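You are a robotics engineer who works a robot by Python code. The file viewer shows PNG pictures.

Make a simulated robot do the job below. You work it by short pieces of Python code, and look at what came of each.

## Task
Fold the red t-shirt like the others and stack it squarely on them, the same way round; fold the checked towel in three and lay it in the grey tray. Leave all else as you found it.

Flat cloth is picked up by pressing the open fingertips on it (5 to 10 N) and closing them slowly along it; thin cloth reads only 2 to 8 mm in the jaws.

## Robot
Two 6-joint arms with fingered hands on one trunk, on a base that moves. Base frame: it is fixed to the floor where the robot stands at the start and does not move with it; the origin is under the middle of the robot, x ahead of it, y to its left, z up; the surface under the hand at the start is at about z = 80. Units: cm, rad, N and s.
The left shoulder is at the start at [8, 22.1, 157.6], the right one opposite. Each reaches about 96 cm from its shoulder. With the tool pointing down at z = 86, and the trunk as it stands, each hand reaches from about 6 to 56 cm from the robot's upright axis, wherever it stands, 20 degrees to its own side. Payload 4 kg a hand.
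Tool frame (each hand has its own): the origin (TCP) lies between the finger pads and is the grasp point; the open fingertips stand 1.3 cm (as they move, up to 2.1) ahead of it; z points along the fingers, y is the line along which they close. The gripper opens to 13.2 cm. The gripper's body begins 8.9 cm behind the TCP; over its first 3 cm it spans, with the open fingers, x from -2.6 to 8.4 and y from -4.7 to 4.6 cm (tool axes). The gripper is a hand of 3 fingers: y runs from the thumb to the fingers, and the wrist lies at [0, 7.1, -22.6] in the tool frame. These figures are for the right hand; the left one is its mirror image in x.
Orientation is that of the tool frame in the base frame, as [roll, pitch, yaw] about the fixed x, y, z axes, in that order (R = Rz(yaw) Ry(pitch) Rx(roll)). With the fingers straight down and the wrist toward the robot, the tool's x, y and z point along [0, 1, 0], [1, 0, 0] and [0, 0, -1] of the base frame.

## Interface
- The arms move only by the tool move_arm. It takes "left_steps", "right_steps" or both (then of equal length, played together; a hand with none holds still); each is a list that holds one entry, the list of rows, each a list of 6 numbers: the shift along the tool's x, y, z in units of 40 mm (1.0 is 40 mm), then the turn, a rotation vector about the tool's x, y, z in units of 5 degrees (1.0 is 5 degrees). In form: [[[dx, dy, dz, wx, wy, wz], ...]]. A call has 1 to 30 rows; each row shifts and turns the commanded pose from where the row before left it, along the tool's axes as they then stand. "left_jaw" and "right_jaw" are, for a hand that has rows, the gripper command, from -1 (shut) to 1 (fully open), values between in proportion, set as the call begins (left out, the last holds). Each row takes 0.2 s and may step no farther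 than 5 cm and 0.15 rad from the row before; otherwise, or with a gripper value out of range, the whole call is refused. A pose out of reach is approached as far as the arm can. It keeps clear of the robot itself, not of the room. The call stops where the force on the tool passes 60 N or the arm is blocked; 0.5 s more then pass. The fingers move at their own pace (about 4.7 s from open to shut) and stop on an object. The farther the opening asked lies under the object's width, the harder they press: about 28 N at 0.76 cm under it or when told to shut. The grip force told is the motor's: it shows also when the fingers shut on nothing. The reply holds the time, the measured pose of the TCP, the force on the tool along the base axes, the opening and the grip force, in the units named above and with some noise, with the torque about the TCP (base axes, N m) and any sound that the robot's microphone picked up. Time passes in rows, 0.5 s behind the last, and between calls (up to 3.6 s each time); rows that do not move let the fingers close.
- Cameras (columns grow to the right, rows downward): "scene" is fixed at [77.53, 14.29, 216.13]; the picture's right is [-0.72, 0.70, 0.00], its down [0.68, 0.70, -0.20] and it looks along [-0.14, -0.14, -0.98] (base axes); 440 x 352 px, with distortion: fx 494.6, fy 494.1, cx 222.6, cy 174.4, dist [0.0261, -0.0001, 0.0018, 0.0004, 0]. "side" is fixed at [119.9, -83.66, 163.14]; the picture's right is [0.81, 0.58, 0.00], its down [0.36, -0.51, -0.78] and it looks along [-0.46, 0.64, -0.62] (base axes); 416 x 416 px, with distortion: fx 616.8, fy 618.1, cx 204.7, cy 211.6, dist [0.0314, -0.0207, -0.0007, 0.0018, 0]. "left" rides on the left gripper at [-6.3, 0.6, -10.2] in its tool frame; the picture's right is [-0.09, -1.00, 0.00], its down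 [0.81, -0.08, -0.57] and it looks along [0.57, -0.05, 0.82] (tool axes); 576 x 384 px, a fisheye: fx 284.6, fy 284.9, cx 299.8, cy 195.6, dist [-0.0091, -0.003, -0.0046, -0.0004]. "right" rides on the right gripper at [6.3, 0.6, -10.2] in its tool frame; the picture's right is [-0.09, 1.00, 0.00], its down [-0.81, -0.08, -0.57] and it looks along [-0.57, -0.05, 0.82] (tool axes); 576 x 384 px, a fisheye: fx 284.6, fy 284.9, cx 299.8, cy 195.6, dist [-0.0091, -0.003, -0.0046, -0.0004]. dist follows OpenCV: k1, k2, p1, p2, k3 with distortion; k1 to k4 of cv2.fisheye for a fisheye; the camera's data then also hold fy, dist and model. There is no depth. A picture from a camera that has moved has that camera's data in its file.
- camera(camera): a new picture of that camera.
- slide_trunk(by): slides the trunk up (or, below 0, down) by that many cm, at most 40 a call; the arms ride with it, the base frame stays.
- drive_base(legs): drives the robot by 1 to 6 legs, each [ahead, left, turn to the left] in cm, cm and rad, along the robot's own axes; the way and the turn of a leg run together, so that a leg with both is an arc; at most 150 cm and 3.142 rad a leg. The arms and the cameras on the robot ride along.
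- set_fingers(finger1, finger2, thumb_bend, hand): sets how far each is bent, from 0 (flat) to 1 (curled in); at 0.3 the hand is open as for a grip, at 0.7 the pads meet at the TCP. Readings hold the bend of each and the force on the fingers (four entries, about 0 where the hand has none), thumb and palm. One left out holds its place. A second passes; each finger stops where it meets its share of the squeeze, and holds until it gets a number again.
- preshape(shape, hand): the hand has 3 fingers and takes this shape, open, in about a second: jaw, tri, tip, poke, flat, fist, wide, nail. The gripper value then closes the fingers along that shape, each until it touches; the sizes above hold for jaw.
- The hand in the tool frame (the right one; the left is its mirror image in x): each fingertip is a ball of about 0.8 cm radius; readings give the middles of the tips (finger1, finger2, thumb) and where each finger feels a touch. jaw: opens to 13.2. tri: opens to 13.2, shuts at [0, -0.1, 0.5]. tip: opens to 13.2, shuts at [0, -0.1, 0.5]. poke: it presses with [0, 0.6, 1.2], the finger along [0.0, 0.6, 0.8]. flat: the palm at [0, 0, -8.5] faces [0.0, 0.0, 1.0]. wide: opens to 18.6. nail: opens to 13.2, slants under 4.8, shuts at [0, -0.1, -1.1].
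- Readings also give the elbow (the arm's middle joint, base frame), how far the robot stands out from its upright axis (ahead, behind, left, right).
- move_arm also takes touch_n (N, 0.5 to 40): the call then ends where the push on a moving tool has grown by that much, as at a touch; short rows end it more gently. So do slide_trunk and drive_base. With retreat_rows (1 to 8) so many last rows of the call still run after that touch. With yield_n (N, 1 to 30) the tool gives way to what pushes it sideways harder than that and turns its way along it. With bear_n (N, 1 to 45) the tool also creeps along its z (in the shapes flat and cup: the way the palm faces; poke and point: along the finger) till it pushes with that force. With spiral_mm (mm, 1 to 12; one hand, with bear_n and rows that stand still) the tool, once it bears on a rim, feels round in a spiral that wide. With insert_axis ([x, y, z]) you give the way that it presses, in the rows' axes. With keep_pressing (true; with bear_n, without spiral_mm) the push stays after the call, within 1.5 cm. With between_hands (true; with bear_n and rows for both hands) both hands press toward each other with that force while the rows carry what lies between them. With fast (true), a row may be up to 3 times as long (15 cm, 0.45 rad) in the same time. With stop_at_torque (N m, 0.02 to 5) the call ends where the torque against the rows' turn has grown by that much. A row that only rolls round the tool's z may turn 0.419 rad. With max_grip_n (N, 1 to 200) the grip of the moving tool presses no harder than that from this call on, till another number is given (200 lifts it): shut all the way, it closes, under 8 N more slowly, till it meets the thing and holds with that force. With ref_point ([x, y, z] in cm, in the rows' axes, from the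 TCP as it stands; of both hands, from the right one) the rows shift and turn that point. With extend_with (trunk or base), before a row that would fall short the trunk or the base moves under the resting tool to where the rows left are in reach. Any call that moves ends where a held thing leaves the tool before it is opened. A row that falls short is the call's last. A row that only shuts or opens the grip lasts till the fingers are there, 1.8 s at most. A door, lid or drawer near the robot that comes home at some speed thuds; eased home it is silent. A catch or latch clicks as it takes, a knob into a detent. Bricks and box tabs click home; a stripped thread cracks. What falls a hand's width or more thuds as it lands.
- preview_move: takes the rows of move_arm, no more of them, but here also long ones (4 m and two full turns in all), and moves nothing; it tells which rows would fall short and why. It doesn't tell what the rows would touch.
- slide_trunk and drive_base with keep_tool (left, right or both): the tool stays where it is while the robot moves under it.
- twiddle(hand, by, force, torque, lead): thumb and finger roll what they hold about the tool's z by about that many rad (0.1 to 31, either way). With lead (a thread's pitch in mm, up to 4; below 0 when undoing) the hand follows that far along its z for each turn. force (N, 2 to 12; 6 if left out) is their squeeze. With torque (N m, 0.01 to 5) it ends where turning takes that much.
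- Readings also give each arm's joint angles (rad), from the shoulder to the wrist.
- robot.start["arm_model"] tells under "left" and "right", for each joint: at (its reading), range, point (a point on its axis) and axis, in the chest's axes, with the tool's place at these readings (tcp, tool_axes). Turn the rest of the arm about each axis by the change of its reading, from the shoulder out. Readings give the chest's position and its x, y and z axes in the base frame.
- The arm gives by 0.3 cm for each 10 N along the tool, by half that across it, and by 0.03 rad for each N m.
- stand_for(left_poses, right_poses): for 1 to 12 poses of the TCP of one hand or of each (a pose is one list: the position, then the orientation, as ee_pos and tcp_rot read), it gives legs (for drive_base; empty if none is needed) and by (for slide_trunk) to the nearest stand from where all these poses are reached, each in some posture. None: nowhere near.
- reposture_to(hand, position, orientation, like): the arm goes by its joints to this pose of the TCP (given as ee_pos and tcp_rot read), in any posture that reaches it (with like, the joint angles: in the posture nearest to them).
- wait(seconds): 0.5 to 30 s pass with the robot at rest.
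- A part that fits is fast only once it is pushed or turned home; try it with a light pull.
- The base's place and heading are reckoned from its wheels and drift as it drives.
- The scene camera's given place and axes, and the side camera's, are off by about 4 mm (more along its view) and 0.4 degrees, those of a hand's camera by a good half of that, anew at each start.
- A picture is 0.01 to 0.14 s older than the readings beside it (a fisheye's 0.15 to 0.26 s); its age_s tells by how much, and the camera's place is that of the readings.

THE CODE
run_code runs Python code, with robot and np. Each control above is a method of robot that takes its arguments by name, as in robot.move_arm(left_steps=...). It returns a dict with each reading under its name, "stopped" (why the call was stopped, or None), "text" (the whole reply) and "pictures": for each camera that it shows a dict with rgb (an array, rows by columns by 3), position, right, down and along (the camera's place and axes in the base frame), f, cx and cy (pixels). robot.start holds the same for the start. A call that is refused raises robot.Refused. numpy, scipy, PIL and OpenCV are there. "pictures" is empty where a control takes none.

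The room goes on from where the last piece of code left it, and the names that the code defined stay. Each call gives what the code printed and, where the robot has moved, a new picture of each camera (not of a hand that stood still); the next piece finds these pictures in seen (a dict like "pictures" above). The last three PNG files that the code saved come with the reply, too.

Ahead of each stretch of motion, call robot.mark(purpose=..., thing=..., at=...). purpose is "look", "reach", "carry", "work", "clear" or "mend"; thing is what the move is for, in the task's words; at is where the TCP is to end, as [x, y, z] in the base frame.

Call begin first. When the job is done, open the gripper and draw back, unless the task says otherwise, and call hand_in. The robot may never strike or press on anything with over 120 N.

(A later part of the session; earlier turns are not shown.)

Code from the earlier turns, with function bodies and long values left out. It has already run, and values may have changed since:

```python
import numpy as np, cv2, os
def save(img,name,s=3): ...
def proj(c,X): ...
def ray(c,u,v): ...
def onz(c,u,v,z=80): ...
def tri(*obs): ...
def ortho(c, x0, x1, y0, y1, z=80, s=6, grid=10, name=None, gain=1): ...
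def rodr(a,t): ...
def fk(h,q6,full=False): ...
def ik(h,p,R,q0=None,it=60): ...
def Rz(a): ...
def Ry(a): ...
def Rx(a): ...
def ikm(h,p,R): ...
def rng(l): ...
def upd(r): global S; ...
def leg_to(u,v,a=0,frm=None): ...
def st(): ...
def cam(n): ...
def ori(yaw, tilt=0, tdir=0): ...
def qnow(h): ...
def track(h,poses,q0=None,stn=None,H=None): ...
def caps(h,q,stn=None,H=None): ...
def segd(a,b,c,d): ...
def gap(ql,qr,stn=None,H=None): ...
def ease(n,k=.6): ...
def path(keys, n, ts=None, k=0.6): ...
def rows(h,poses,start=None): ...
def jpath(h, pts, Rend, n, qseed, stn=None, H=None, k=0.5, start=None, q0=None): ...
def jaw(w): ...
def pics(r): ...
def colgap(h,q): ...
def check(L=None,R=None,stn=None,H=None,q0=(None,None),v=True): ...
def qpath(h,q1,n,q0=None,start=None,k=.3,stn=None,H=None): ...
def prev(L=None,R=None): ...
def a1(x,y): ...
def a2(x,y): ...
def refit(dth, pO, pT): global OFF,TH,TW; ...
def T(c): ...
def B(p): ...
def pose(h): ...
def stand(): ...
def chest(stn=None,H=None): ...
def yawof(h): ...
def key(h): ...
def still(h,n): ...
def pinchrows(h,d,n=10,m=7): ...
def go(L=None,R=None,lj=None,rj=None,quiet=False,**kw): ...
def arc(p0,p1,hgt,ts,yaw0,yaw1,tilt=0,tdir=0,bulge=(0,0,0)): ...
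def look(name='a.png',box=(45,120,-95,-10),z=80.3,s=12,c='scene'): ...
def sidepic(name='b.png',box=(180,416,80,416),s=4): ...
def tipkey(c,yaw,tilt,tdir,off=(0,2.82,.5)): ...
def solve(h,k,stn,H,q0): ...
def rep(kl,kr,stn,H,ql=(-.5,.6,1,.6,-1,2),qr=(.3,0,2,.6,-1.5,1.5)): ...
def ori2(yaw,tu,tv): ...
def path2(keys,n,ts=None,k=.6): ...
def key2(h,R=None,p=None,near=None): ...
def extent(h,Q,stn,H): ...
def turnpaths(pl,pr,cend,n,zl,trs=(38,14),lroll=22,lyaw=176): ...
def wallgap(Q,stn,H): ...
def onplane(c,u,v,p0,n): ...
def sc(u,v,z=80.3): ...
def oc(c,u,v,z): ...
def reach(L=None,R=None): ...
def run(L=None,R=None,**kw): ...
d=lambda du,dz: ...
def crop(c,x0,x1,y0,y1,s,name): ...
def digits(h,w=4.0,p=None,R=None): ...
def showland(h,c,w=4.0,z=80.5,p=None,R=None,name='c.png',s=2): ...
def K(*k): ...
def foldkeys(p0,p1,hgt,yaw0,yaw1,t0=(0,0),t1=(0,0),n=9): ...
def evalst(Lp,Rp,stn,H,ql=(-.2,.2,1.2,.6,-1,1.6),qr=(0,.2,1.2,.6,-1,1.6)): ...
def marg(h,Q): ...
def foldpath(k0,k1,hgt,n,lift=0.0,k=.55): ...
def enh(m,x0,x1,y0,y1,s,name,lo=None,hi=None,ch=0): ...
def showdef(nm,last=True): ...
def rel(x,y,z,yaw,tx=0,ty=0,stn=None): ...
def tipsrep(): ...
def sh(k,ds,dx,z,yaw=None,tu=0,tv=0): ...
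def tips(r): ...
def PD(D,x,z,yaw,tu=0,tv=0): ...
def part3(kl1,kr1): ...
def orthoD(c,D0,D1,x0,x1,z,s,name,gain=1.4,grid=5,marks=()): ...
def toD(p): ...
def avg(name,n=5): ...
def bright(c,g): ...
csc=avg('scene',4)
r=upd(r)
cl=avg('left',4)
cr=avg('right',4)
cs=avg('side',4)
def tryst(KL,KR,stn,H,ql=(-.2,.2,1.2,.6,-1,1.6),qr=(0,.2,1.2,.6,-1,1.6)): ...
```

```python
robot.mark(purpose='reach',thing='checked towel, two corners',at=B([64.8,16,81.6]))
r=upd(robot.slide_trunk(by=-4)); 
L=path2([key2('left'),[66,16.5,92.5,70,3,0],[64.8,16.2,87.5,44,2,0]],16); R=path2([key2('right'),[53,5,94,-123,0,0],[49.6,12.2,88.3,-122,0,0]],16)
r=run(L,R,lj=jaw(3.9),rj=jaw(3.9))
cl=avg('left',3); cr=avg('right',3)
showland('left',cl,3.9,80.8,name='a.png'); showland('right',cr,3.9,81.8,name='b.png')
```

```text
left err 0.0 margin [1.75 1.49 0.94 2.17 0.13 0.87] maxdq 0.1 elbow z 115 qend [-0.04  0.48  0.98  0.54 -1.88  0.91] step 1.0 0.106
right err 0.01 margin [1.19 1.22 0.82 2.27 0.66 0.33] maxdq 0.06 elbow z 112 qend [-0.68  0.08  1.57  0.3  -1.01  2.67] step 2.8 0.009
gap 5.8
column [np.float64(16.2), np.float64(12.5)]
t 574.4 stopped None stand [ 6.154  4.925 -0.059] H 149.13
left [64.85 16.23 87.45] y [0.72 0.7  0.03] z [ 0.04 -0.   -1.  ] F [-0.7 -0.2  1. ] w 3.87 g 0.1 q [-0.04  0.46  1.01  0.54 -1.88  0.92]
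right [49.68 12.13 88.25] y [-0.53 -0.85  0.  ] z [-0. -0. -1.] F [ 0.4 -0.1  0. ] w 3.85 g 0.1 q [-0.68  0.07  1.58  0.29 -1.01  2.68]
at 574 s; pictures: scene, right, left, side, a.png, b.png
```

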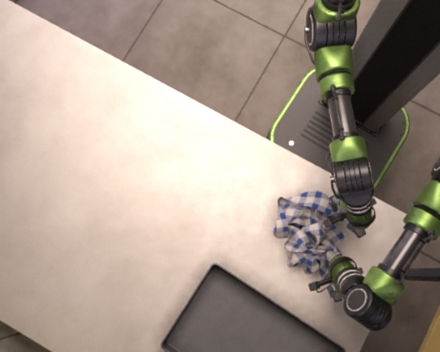

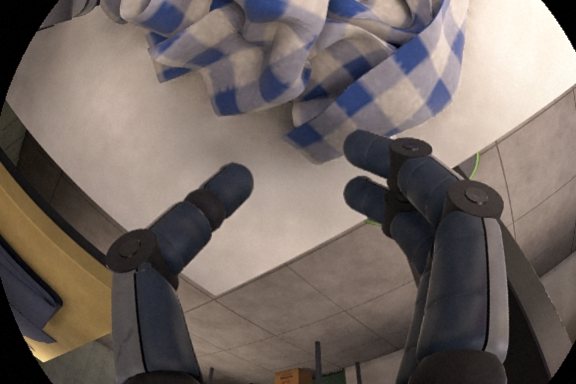

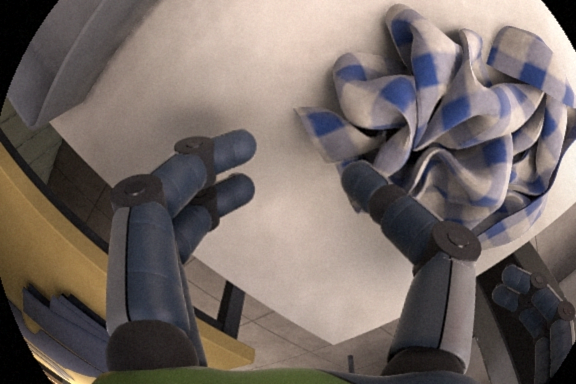

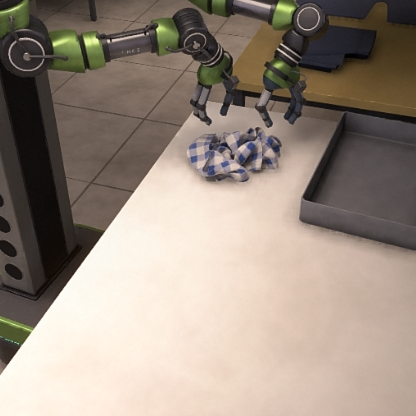

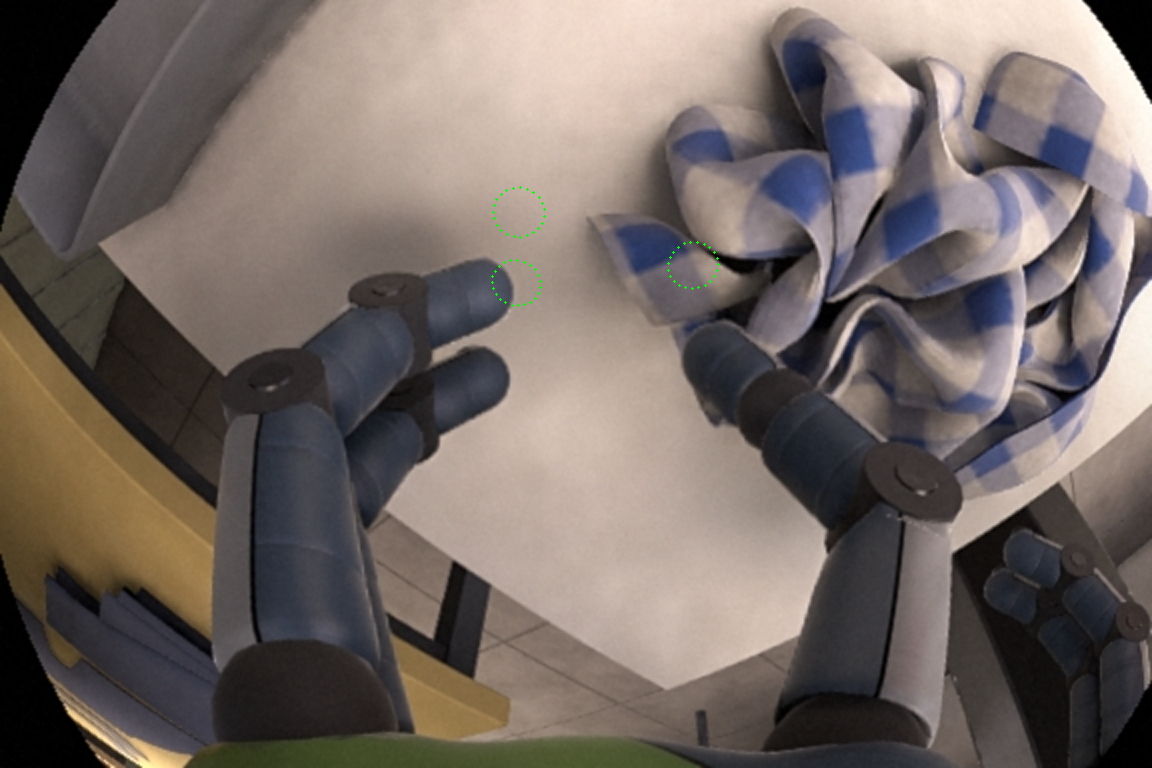

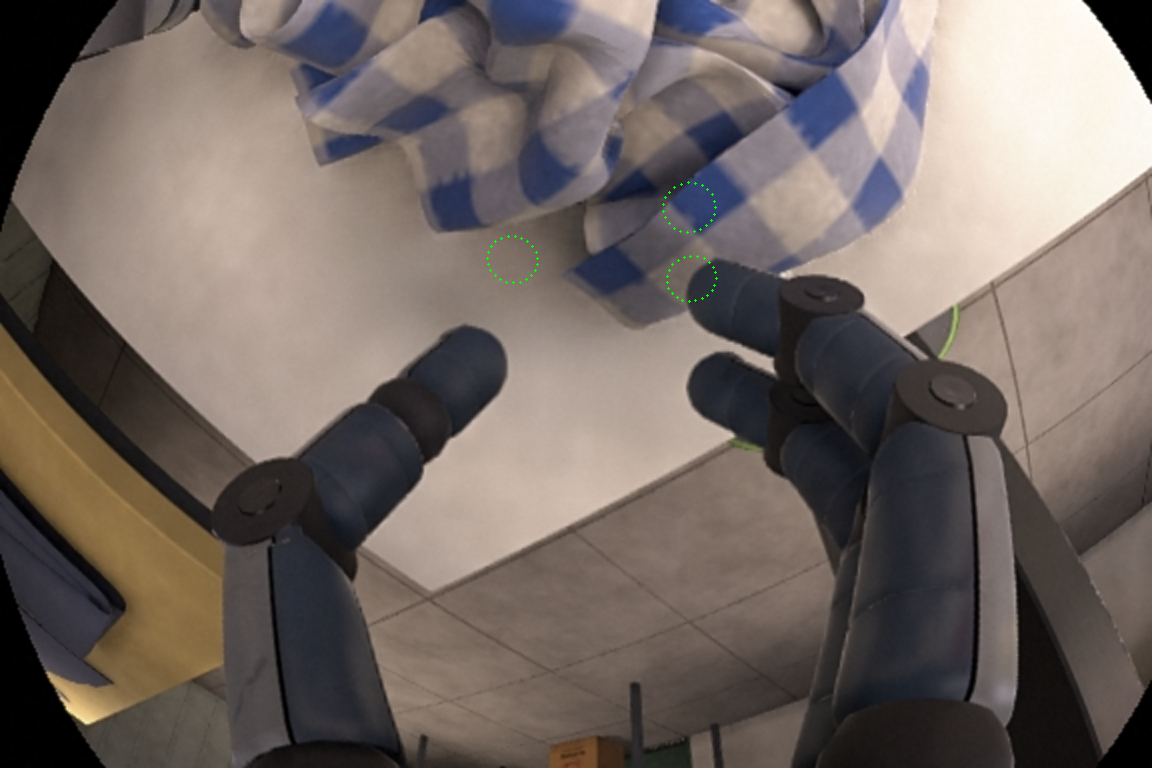

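```python
L=path2([key2('left'),[64.6,16.45,81.9,42,1,0]],8); R=path2([key2('right'),[49.3,12.4,82.5,-122,0,0]],8)
r=run(L,R,quiet=True)
r=go(still('left',5),None,bear_n=6)
cl=avg('left',3); cr=avg('right',3)
save(cl['rgb'],'a.png',2); save(cr['rgb'],'b.png',2); sidepic('c.png',(110,200,170,310),7)
```

```text
left err 0.02 margin [1.83 1.57 0.59 2.33 0.14 2.1 ] maxdq 0.06 elbow z 118 qend [-0.04  0.59  0.62  0.5  -1.69  0.76] step 0.9 0.007
right err 0.02 margin [1.18 1.23 1.01 2.53 1.01 0.34] maxdq 0.03 elbow z 112 qend [-0.69  0.09  1.38  0.33 -0.84  2.61] step 1.0 0.0
gap 5.9
column [np.float64(17.9), np.float64(12.5)]
t 577.8 stopped None stand [ 6.154  4.925 -0.059] H 149.14
left [64.64 16.45 81.58] y [0.75 0.67 0.01] z [ 0.01 -0.01 -1.  ] F [-0.9 -0.2  4.2] w 3.87 g 0.0 q [-0.04  0.58  0.63  0.5  -1.7   0.76]
right [49.29 12.38 82.46] y [-0.53 -0.85  0.  ] z [-0. -0. -1.] F [ 0.3 -0.3  0.3] w 3.85 g 0.0 q [-0.69  0.08  1.39  0.32 -0.84  2.62]
at 578 s; pictures: scene, right, left, side, a.png, b.png, c.png
```

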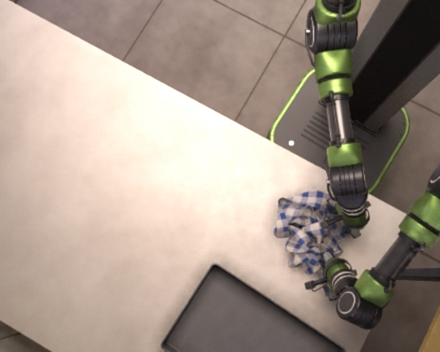

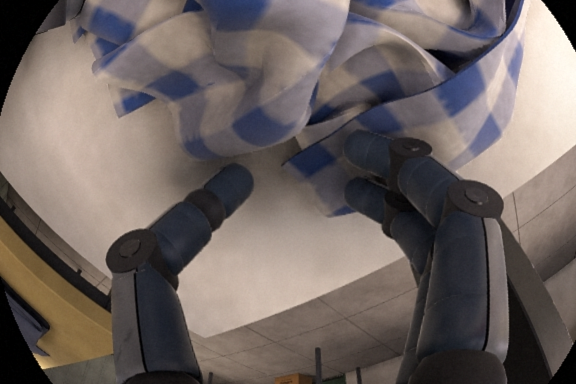

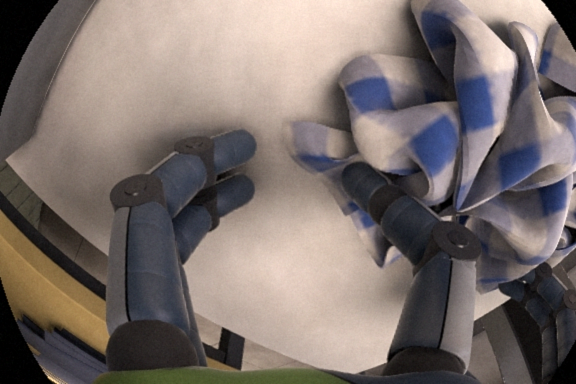

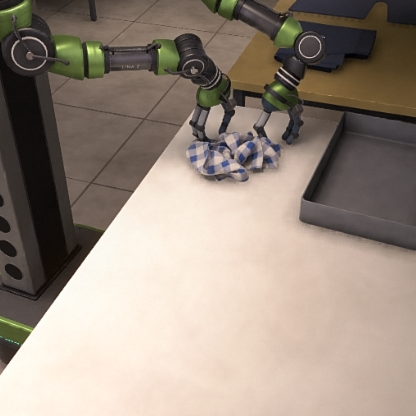

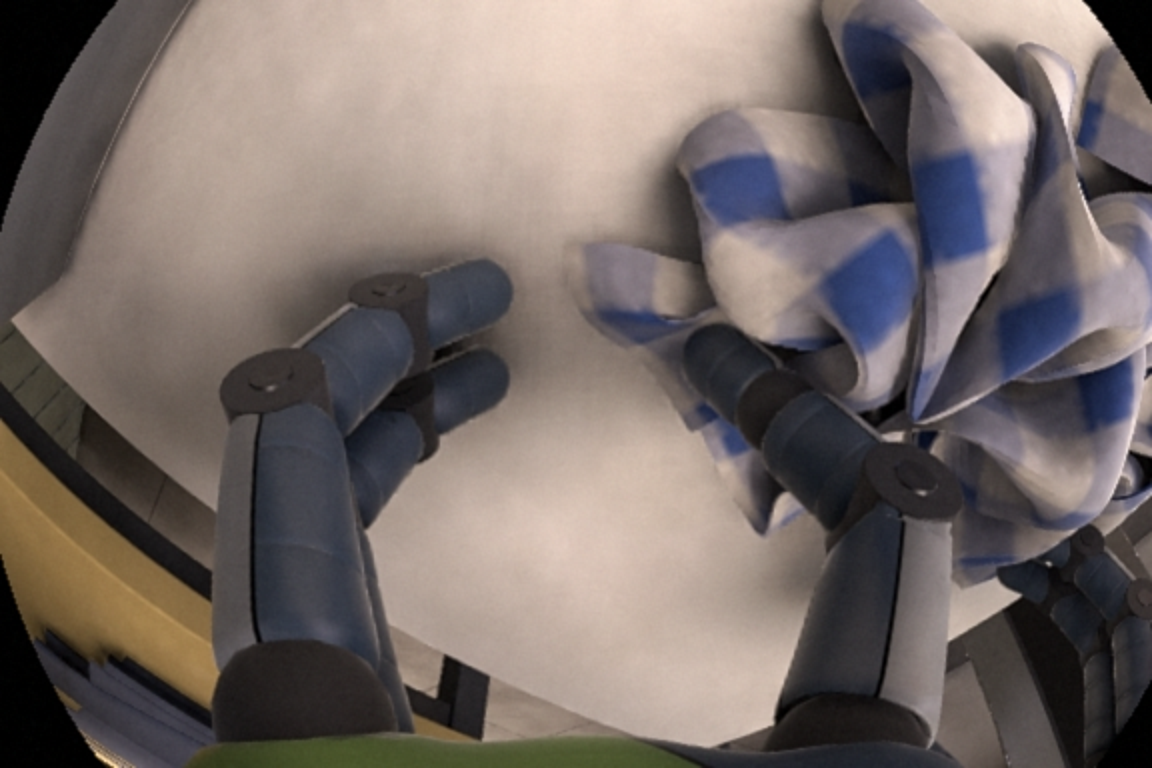

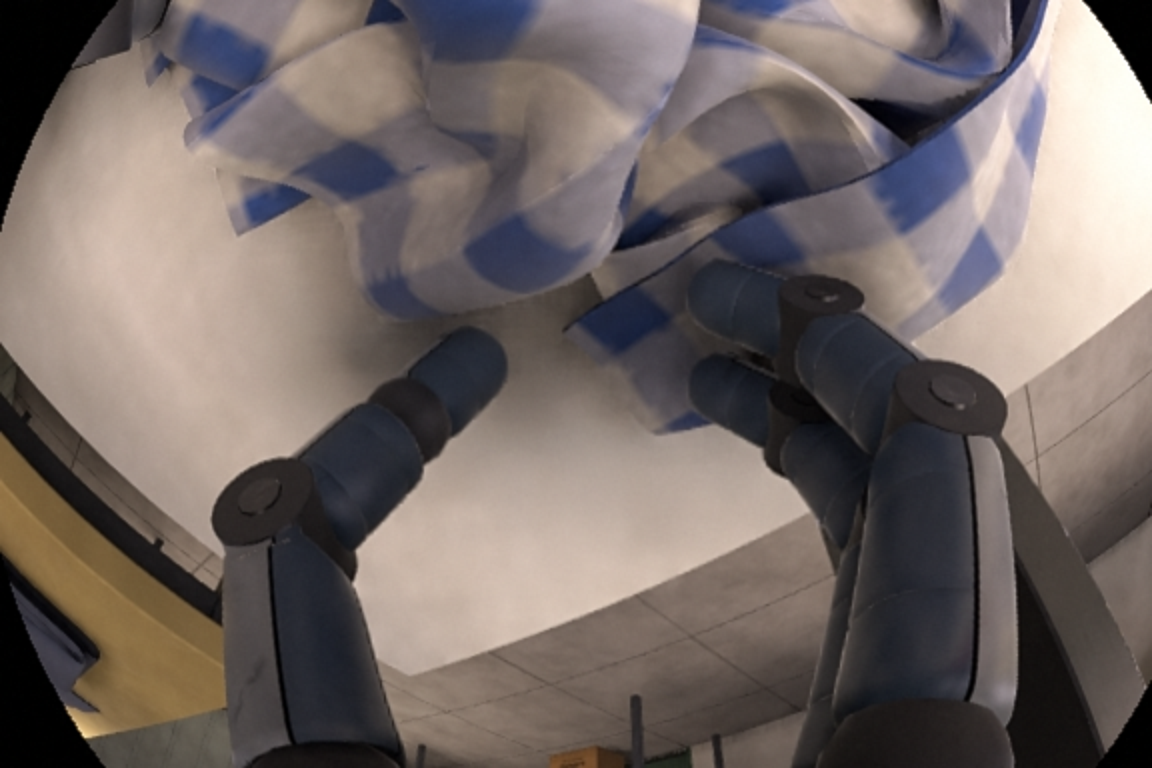

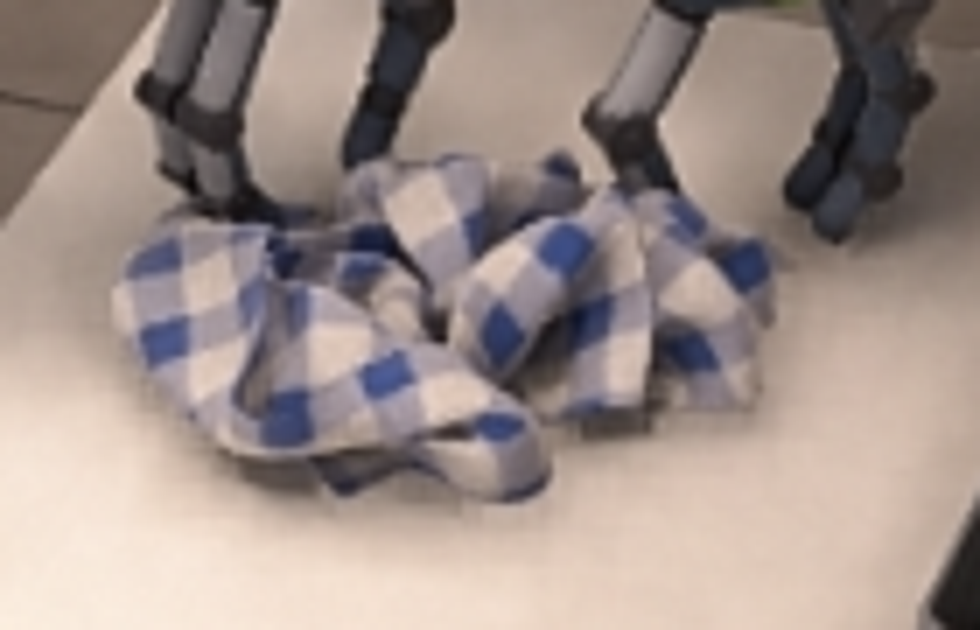

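```python
r=go(pinchrows('left',-1.9,10,7),None,lj=-1,bear_n=6,quiet=True)
kr1=key2('right')
R=path2([kr1,[49.3-.53*.7,12.4-.85*.7,82.2,-122,-1.9,-3],[49.3-.53*1.8,12.4-.85*1.8,82.2,-122,-1.9,-3]],7,ts=[0,.4,1],k=0); R+= [R[-1]]*3
r=run(None,R,rj=-1); tips(r)
cl=avg('left',2); cr=avg('right',2)
save(cl['rgb'],'a.png',2); save(cr['rgb'],'b.png',2)
```

```text
right err 0.01 margin [1.17 1.24 1.17 2.55 1.11 0.36] maxdq 0.02 elbow z 112 qend [-0.68  0.08  1.39  0.29 -0.9   2.64] step 0.3 0.03
gap 4.2
column [np.float64(12.5)]
t 583.1 stopped None stand [ 6.154  4.925 -0.059] H 149.13
left [63.25 15.2  81.49] y [0.75 0.67 0.01] z [ 0.01 -0.01 -1.  ] F [ 0.2 -0.1  3.6] w 0.0 g 28.0 q [-0.06  0.52  0.74  0.51 -1.72  0.8 ]
right [48.36 10.87 82.22] y [-0.53 -0.85  0.06] z [-0.03 -0.05 -1.  ] F [ 0.2  0.  -0.2] w 0.0 g 27.6 q [-0.69  0.07  1.42  0.28 -0.9   2.65]
{'left': ([[-1.19, 0.75, 0.68], [1.23, -0.14, 0.42], [-0.03, -0.42, 0.32]], 28.0), 'right': ([[1.21, 0.19, 0.44], [-1.13, -0.01, 0.4], [0.0, 0.21, 0.18]], 27.6)}
at 585 s; pictures: scene, right, left, side, a.png, b.png
```

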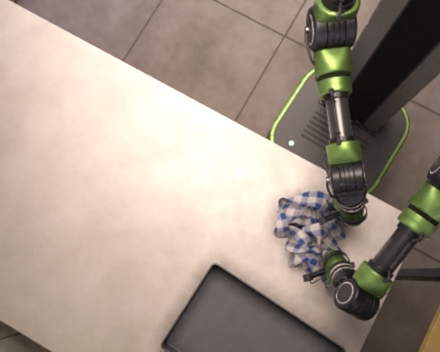

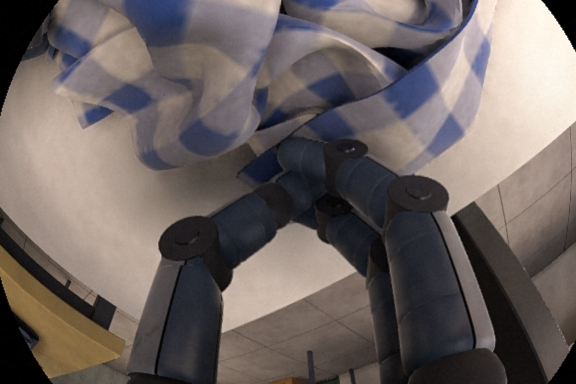

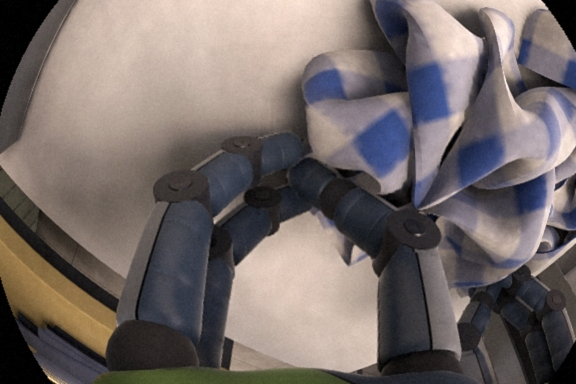

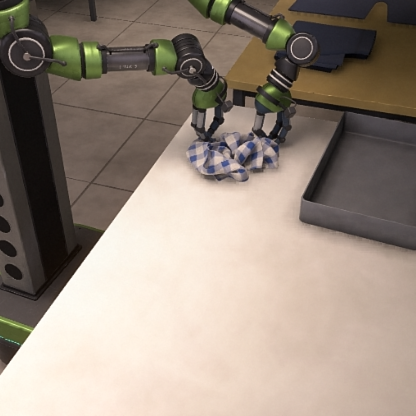

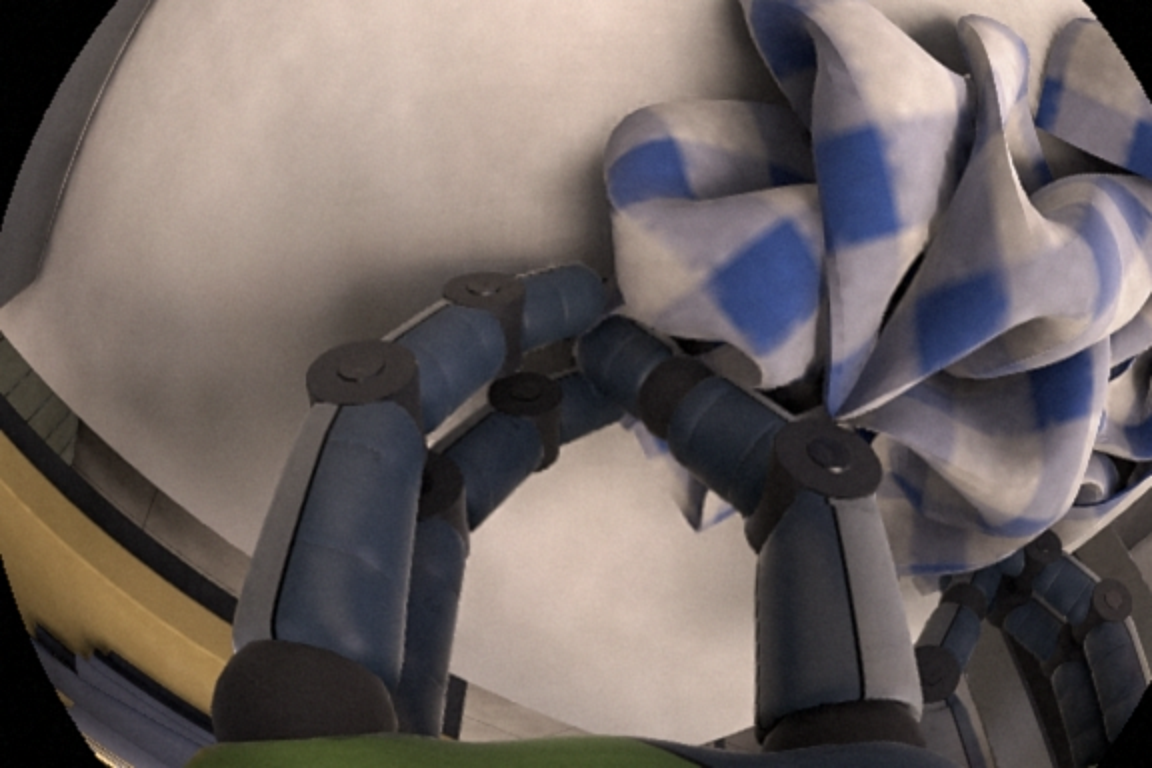

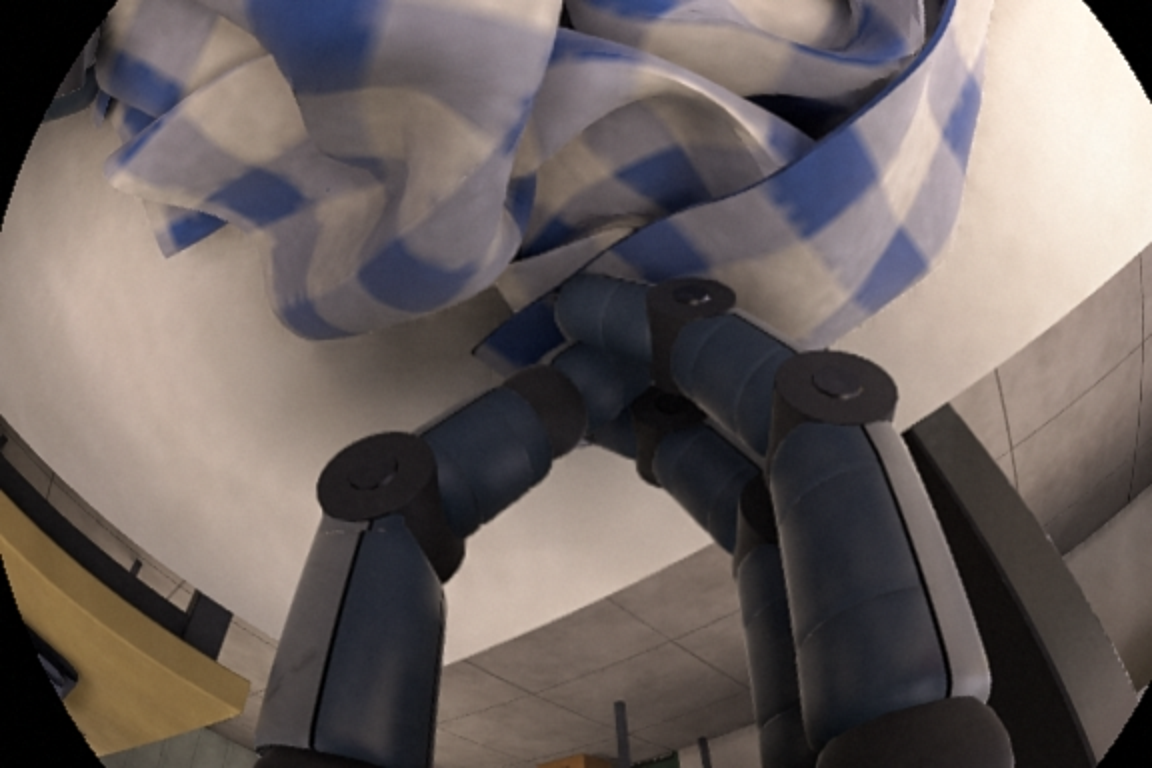

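```python
robot.mark(purpose='mend',thing='checked towel, second corner',at=B([49.3,12.4,82]))
L=path2([key2('left'),[63.8,16.5,84.5,46,1,0],[65,20,88.5,58,2,0]],10); R=path2([key2('right'),[48.8,11.7,84.5,-122,-1,-1.5],[49.3,12.4,86.5,-122,0,0]],10)
r=run(L,R,rj=jaw(4.2)); tips(r)
cl=avg('left',2); cr=avg('right',2)
save(cl['rgb'],'a.png',2); save(cr['rgb'],'b.png',2); sidepic('c.png',(90,200,170,320),7)
```

```text
left err 0.01 margin [1.81 1.58 0.7  2.26 0.16 1.92] maxdq 0.06 elbow z 117 qend [ 0.05  0.43  1.09  0.61 -1.84  1.08] step 1.1 0.04
right err 0.0 margin [1.18 1.23 1.05 2.56 1.05 0.34] maxdq 0.02 elbow z 112 qend [-0.69  0.08  1.52  0.3  -0.96  2.66] step 0.6 0.008
gap 5.7
column [np.float64(17.6), np.float64(12.5)]
t 589.1 stopped None stand [ 6.154  4.925 -0.059] H 149.13
left [64.94 19.96 88.41] y [0.53 0.85 0.03] z [ 0.04  0.01 -1.  ] F [-0.7 -1.   0.6] w 0.0 g 28.1 q [ 0.04  0.41  1.13  0.6  -1.85  1.1 ]
right [49.29 12.38 86.45] y [-0.53 -0.85  0.  ] z [-0. -0. -1.] F [ 0.   0.1 -0.2] w 4.11 g 0.1 q [-0.69  0.07  1.53  0.29 -0.96  2.67]
{'left': ([[-1.11, 0.58, 0.58], [1.23, -0.14, 0.42], [-0.03, -0.42, 0.32]], 28.1), 'right': ([[1.27, 2.91, 0.59], [-1.26, 2.79, 0.48], [0.06, -3.02, 0.37]], 0.1)}
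at 589 s; pictures: scene, right, left, side, a.png, b.png, c.png
```

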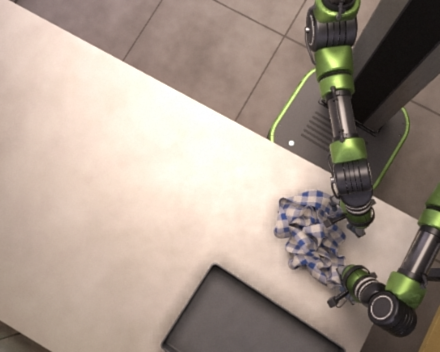

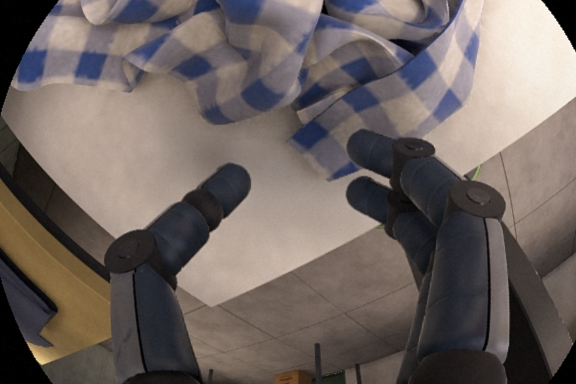

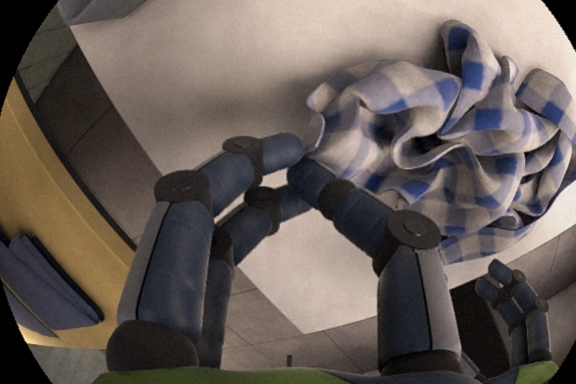

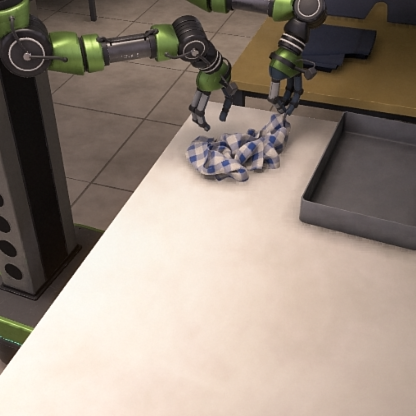

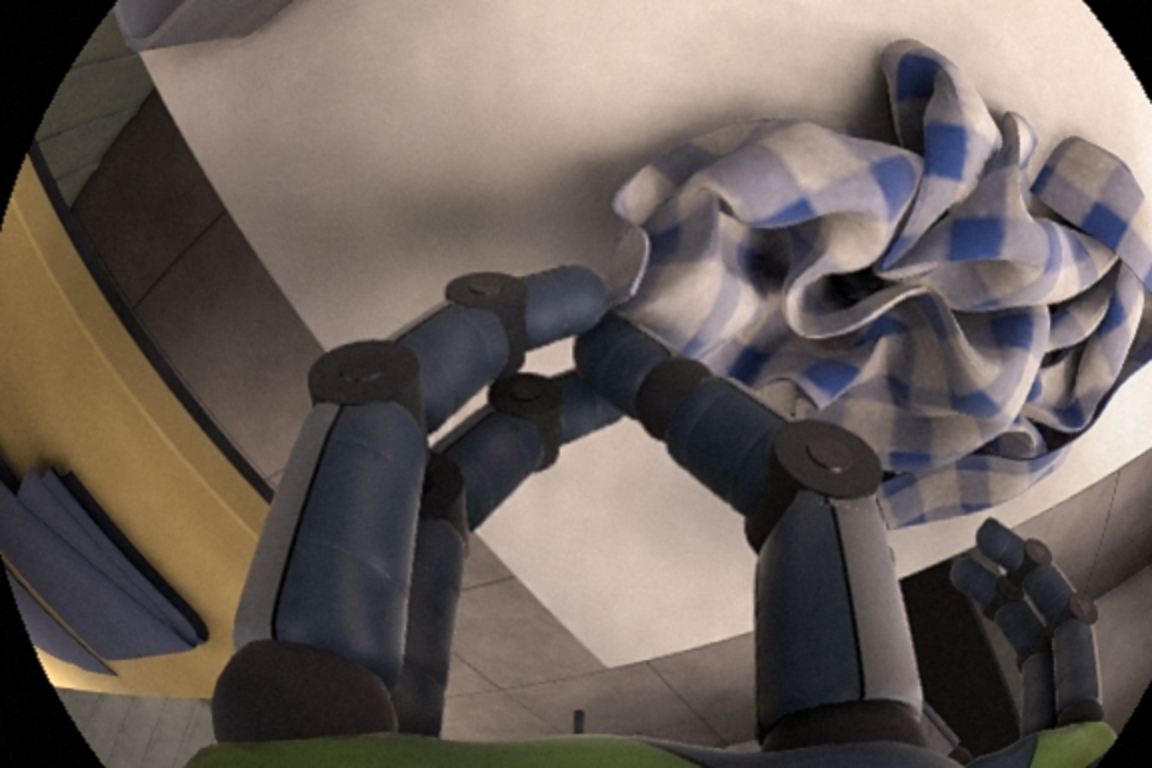

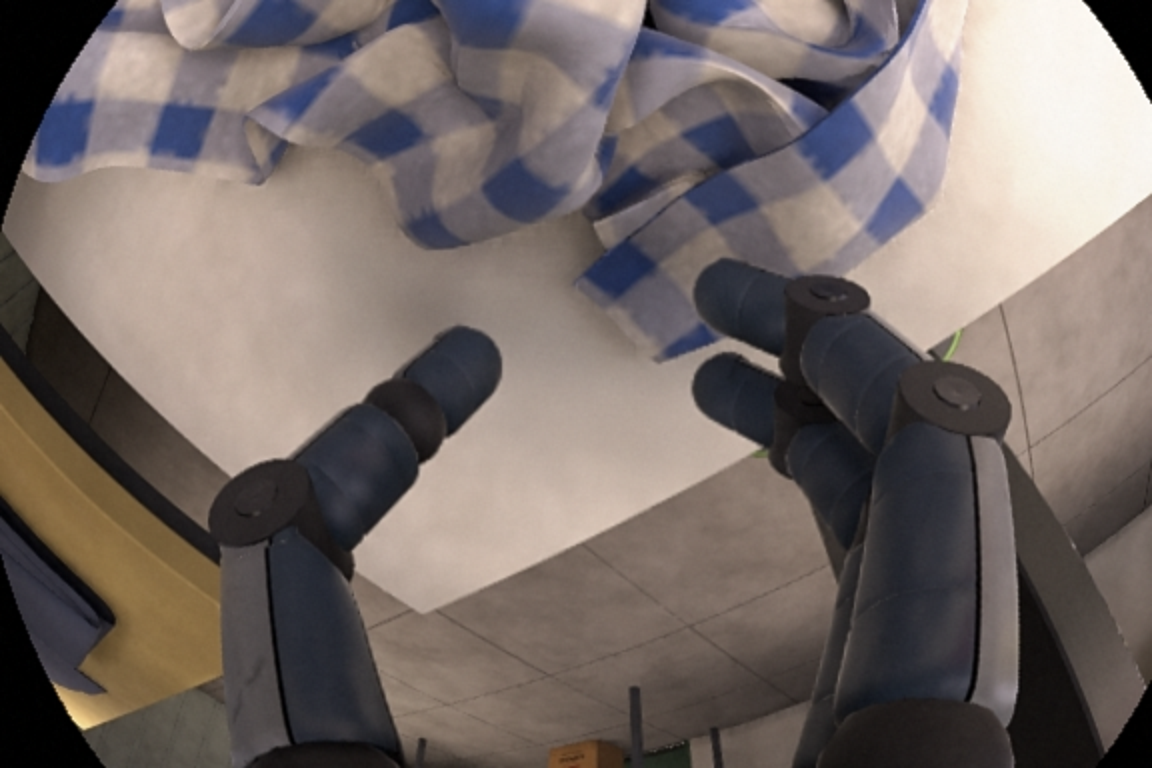

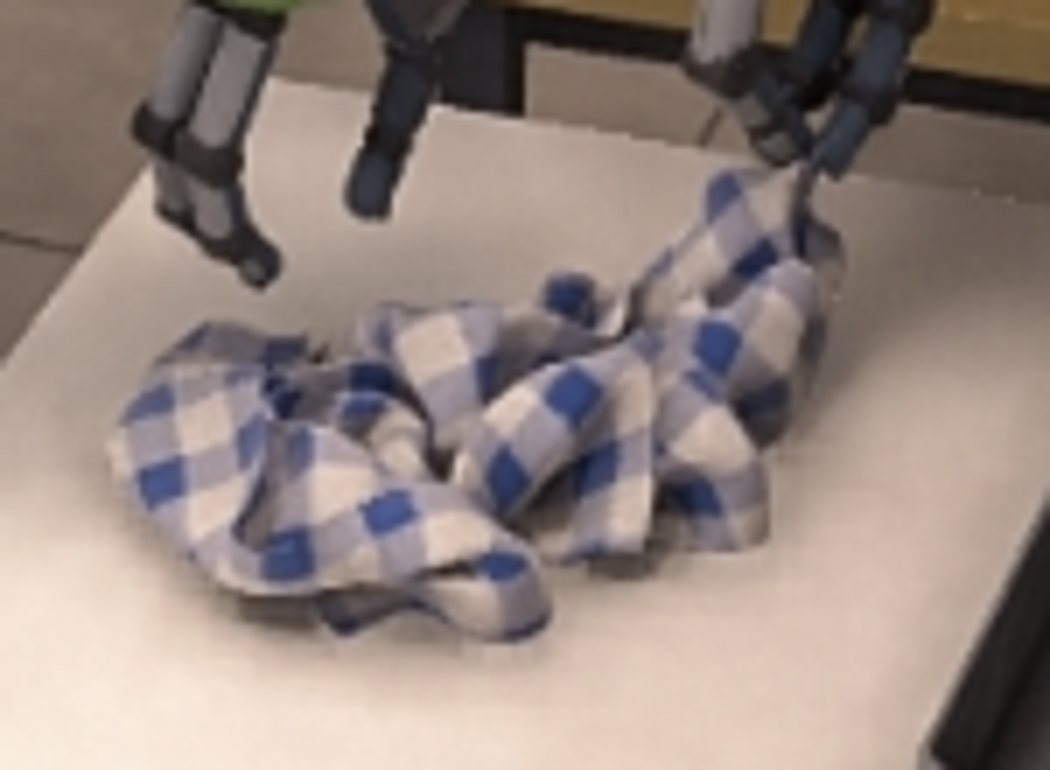

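```python
R=path2([key2('right'),[48.9,11.8,81.8,-114,0,0]],7)
r=run(None,R,quiet=True)
r=go(None,still('right',5),bear_n=6)
cr=cam('right'); save(cr['rgb'],'a.png',2)
r=go(None,pinchrows('right',0.3,11,7),rj=-1,bear_n=6); tips(r)
cr=cam('right'); save(cr['rgb'],'b.png',2)
```

```text
right err 0.02 margin [1.18 1.23 1.06 2.41 1.06 0.36] maxdq 0.05 elbow z 112 qend [-0.66  0.09  1.36  0.45 -0.89  2.4 ] step 0.9 0.026
gap 7.6
column [np.float64(12.5)]
t 592.4 stopped None stand [ 6.154  4.925 -0.059] H 149.14
left [64.91 19.96 88.43] y [0.53 0.85 0.03] z [ 0.04  0.01 -1.  ] F [-0.8 -0.9  0.4] w 0.0 g 28.2 q [ 0.04  0.41  1.13  0.6  -1.85  1.1 ]
right [48.93 11.86 81.55] y [-0.41 -0.91  0.  ] z [-0.01 -0.   -1.  ] F [-0.7 -0.5  6. ] w 4.19 g 0.1 q [-0.66  0.09  1.36  0.44 -0.88  2.41]
t 596.9 stopped None stand [ 6.154  4.925 -0.059] H 149.14
left [64.92 19.96 88.43] y [0.53 0.85 0.03] z [ 0.04  0.01 -1.  ] F [-1.  -0.8  0.9] w 0.0 g 28.4 q [ 0.04  0.41  1.13  0.6  -1.85  1.1 ]
right [48.85 11.7  81.49] y [-0.4  -0.91 -0.01] z [ 0.    0.01 -1.  ] F [0.3 1.1 6.3] w 0.0 g 28.0 q [-0.66  0.08  1.37  0.46 -0.88  2.4 ]
{'left': ([[-1.11, 0.58, 0.58], [1.23, -0.14, 0.42], [-0.03, -0.26, 0.26]], 28.4), 'right': ([[1.16, 0.72, 0.46], [-1.18, 0.62, 0.48], [0.0, -0.59, 0.42]], 28.0)}
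at 597 s; pictures: scene, right, side, a.png, b.png
```

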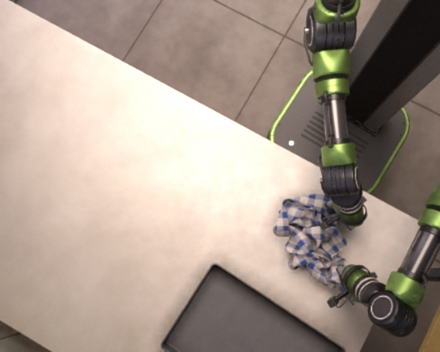

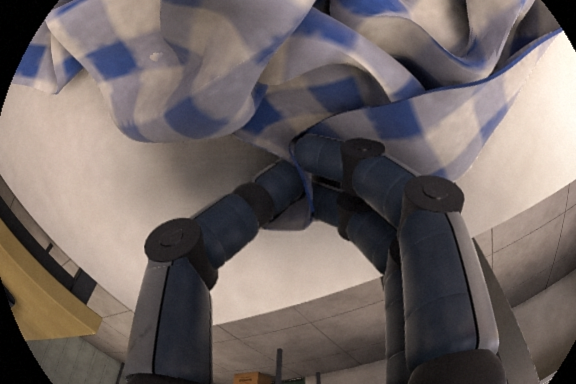

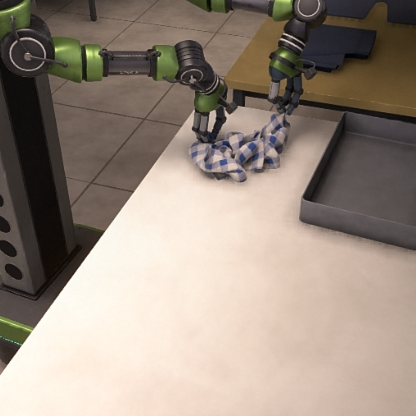

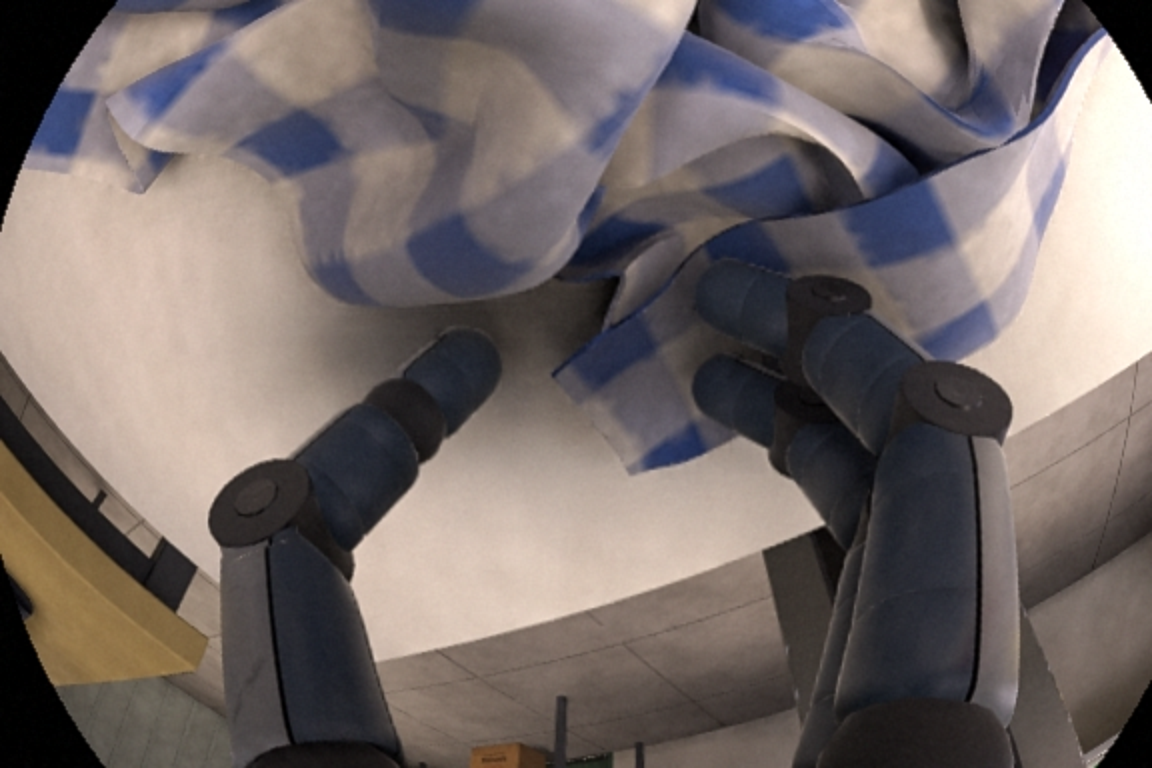

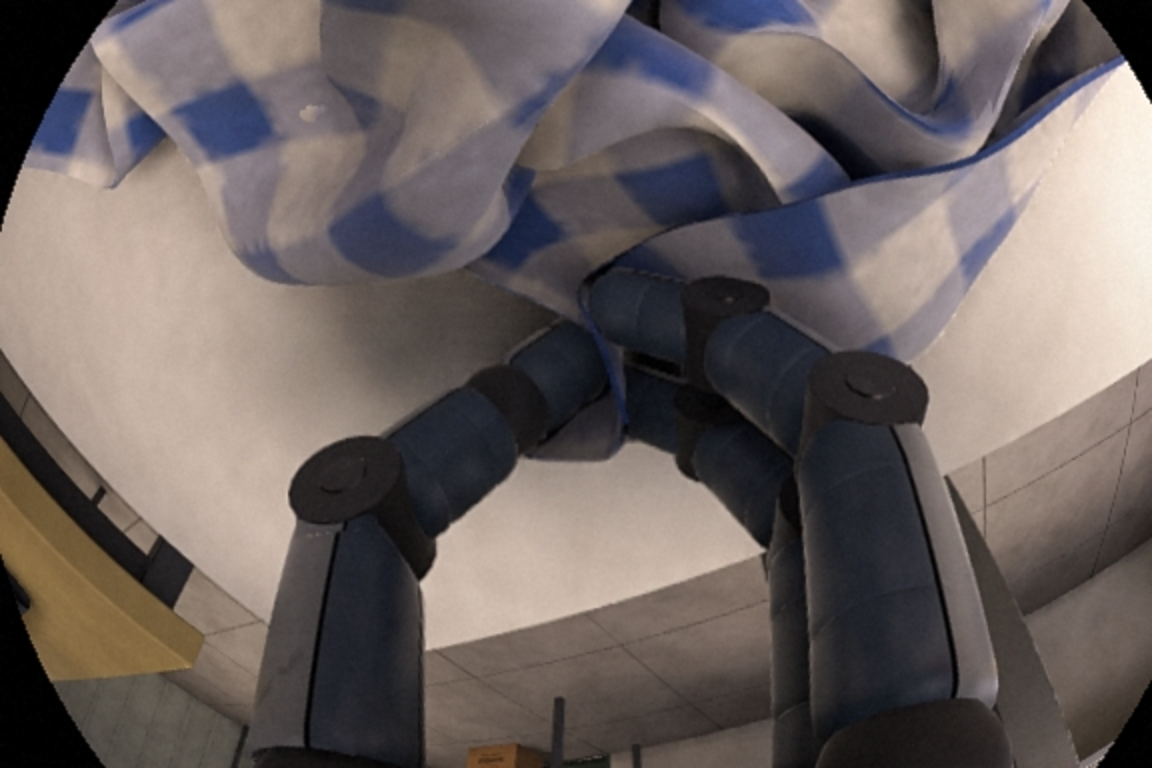

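```python
robot.mark(purpose='work',thing='checked towel, spread it out',at=B([56,14,110]))
L=path2([key2('left'),[63,19,96,80,2,0],[56,14,110,112,0,0]],18); R=path2([key2('right'),[49,9,88,-114,0,0],[52,-4,102,-114,0,0],[54.5,-12,110,-114,0,0]],18,ts=[0,.27,.68,1])
r=run(L,R,touch_n=None) if False else run(L,R); tips(r)
cl=avg('left',2); cr=avg('right',2)
sidepic('a.png',(0,260,100,360),4); save(cl['rgb'],'b.png',2); save(cr['rgb'],'c.png',2)
```

```text
left err 0.02 margin [1.77 1.33 0.46 2.14 0.16 0.59] maxdq 0.1 elbow z 113 qend [-0.09  0.18  2.1   0.61 -1.83  2.41] step 1.9 0.07
right err 0.02 margin [1.21 1.15 0.48 2.19 0.12 0.57] maxdq 0.1 elbow z 112 qend [-0.04  0.19  2.09  0.67 -1.89  2.31] step 3.9 0.001
gap 9.3
column [np.float64(14.6), np.float64(12.4)]
t 601.5 stopped None stand [ 6.154  4.925 -0.059] H 149.13
left [ 56.08  13.91 109.98] y [-0.38  0.93 -0.  ] z [-0.   -0.01 -1.  ] F [-0.2 -0.2  0. ] w 0.0 g 27.9 q [-0.09  0.18  2.12  0.61 -1.83  2.42]
right [ 54.41 -12.07 109.86] y [-0.41 -0.91  0.  ] z [-0.01 -0.   -1.  ] F [-0.1  0.  -0.2] w 0.0 g 28.2 q [-0.04  0.18  2.11  0.67 -1.89  2.32]
{'left': ([[-1.11, 0.58, 0.58], [1.23, -0.14, 0.42], [-0.03, -0.26, 0.26]], 27.9), 'right': ([[1.16, 0.72, 0.46], [-1.18, 0.62, 0.48], [0.0, -0.59, 0.42]], 28.2)}
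at 604 s; pictures: scene, right, left, side, a.png, b.png, c.png
```

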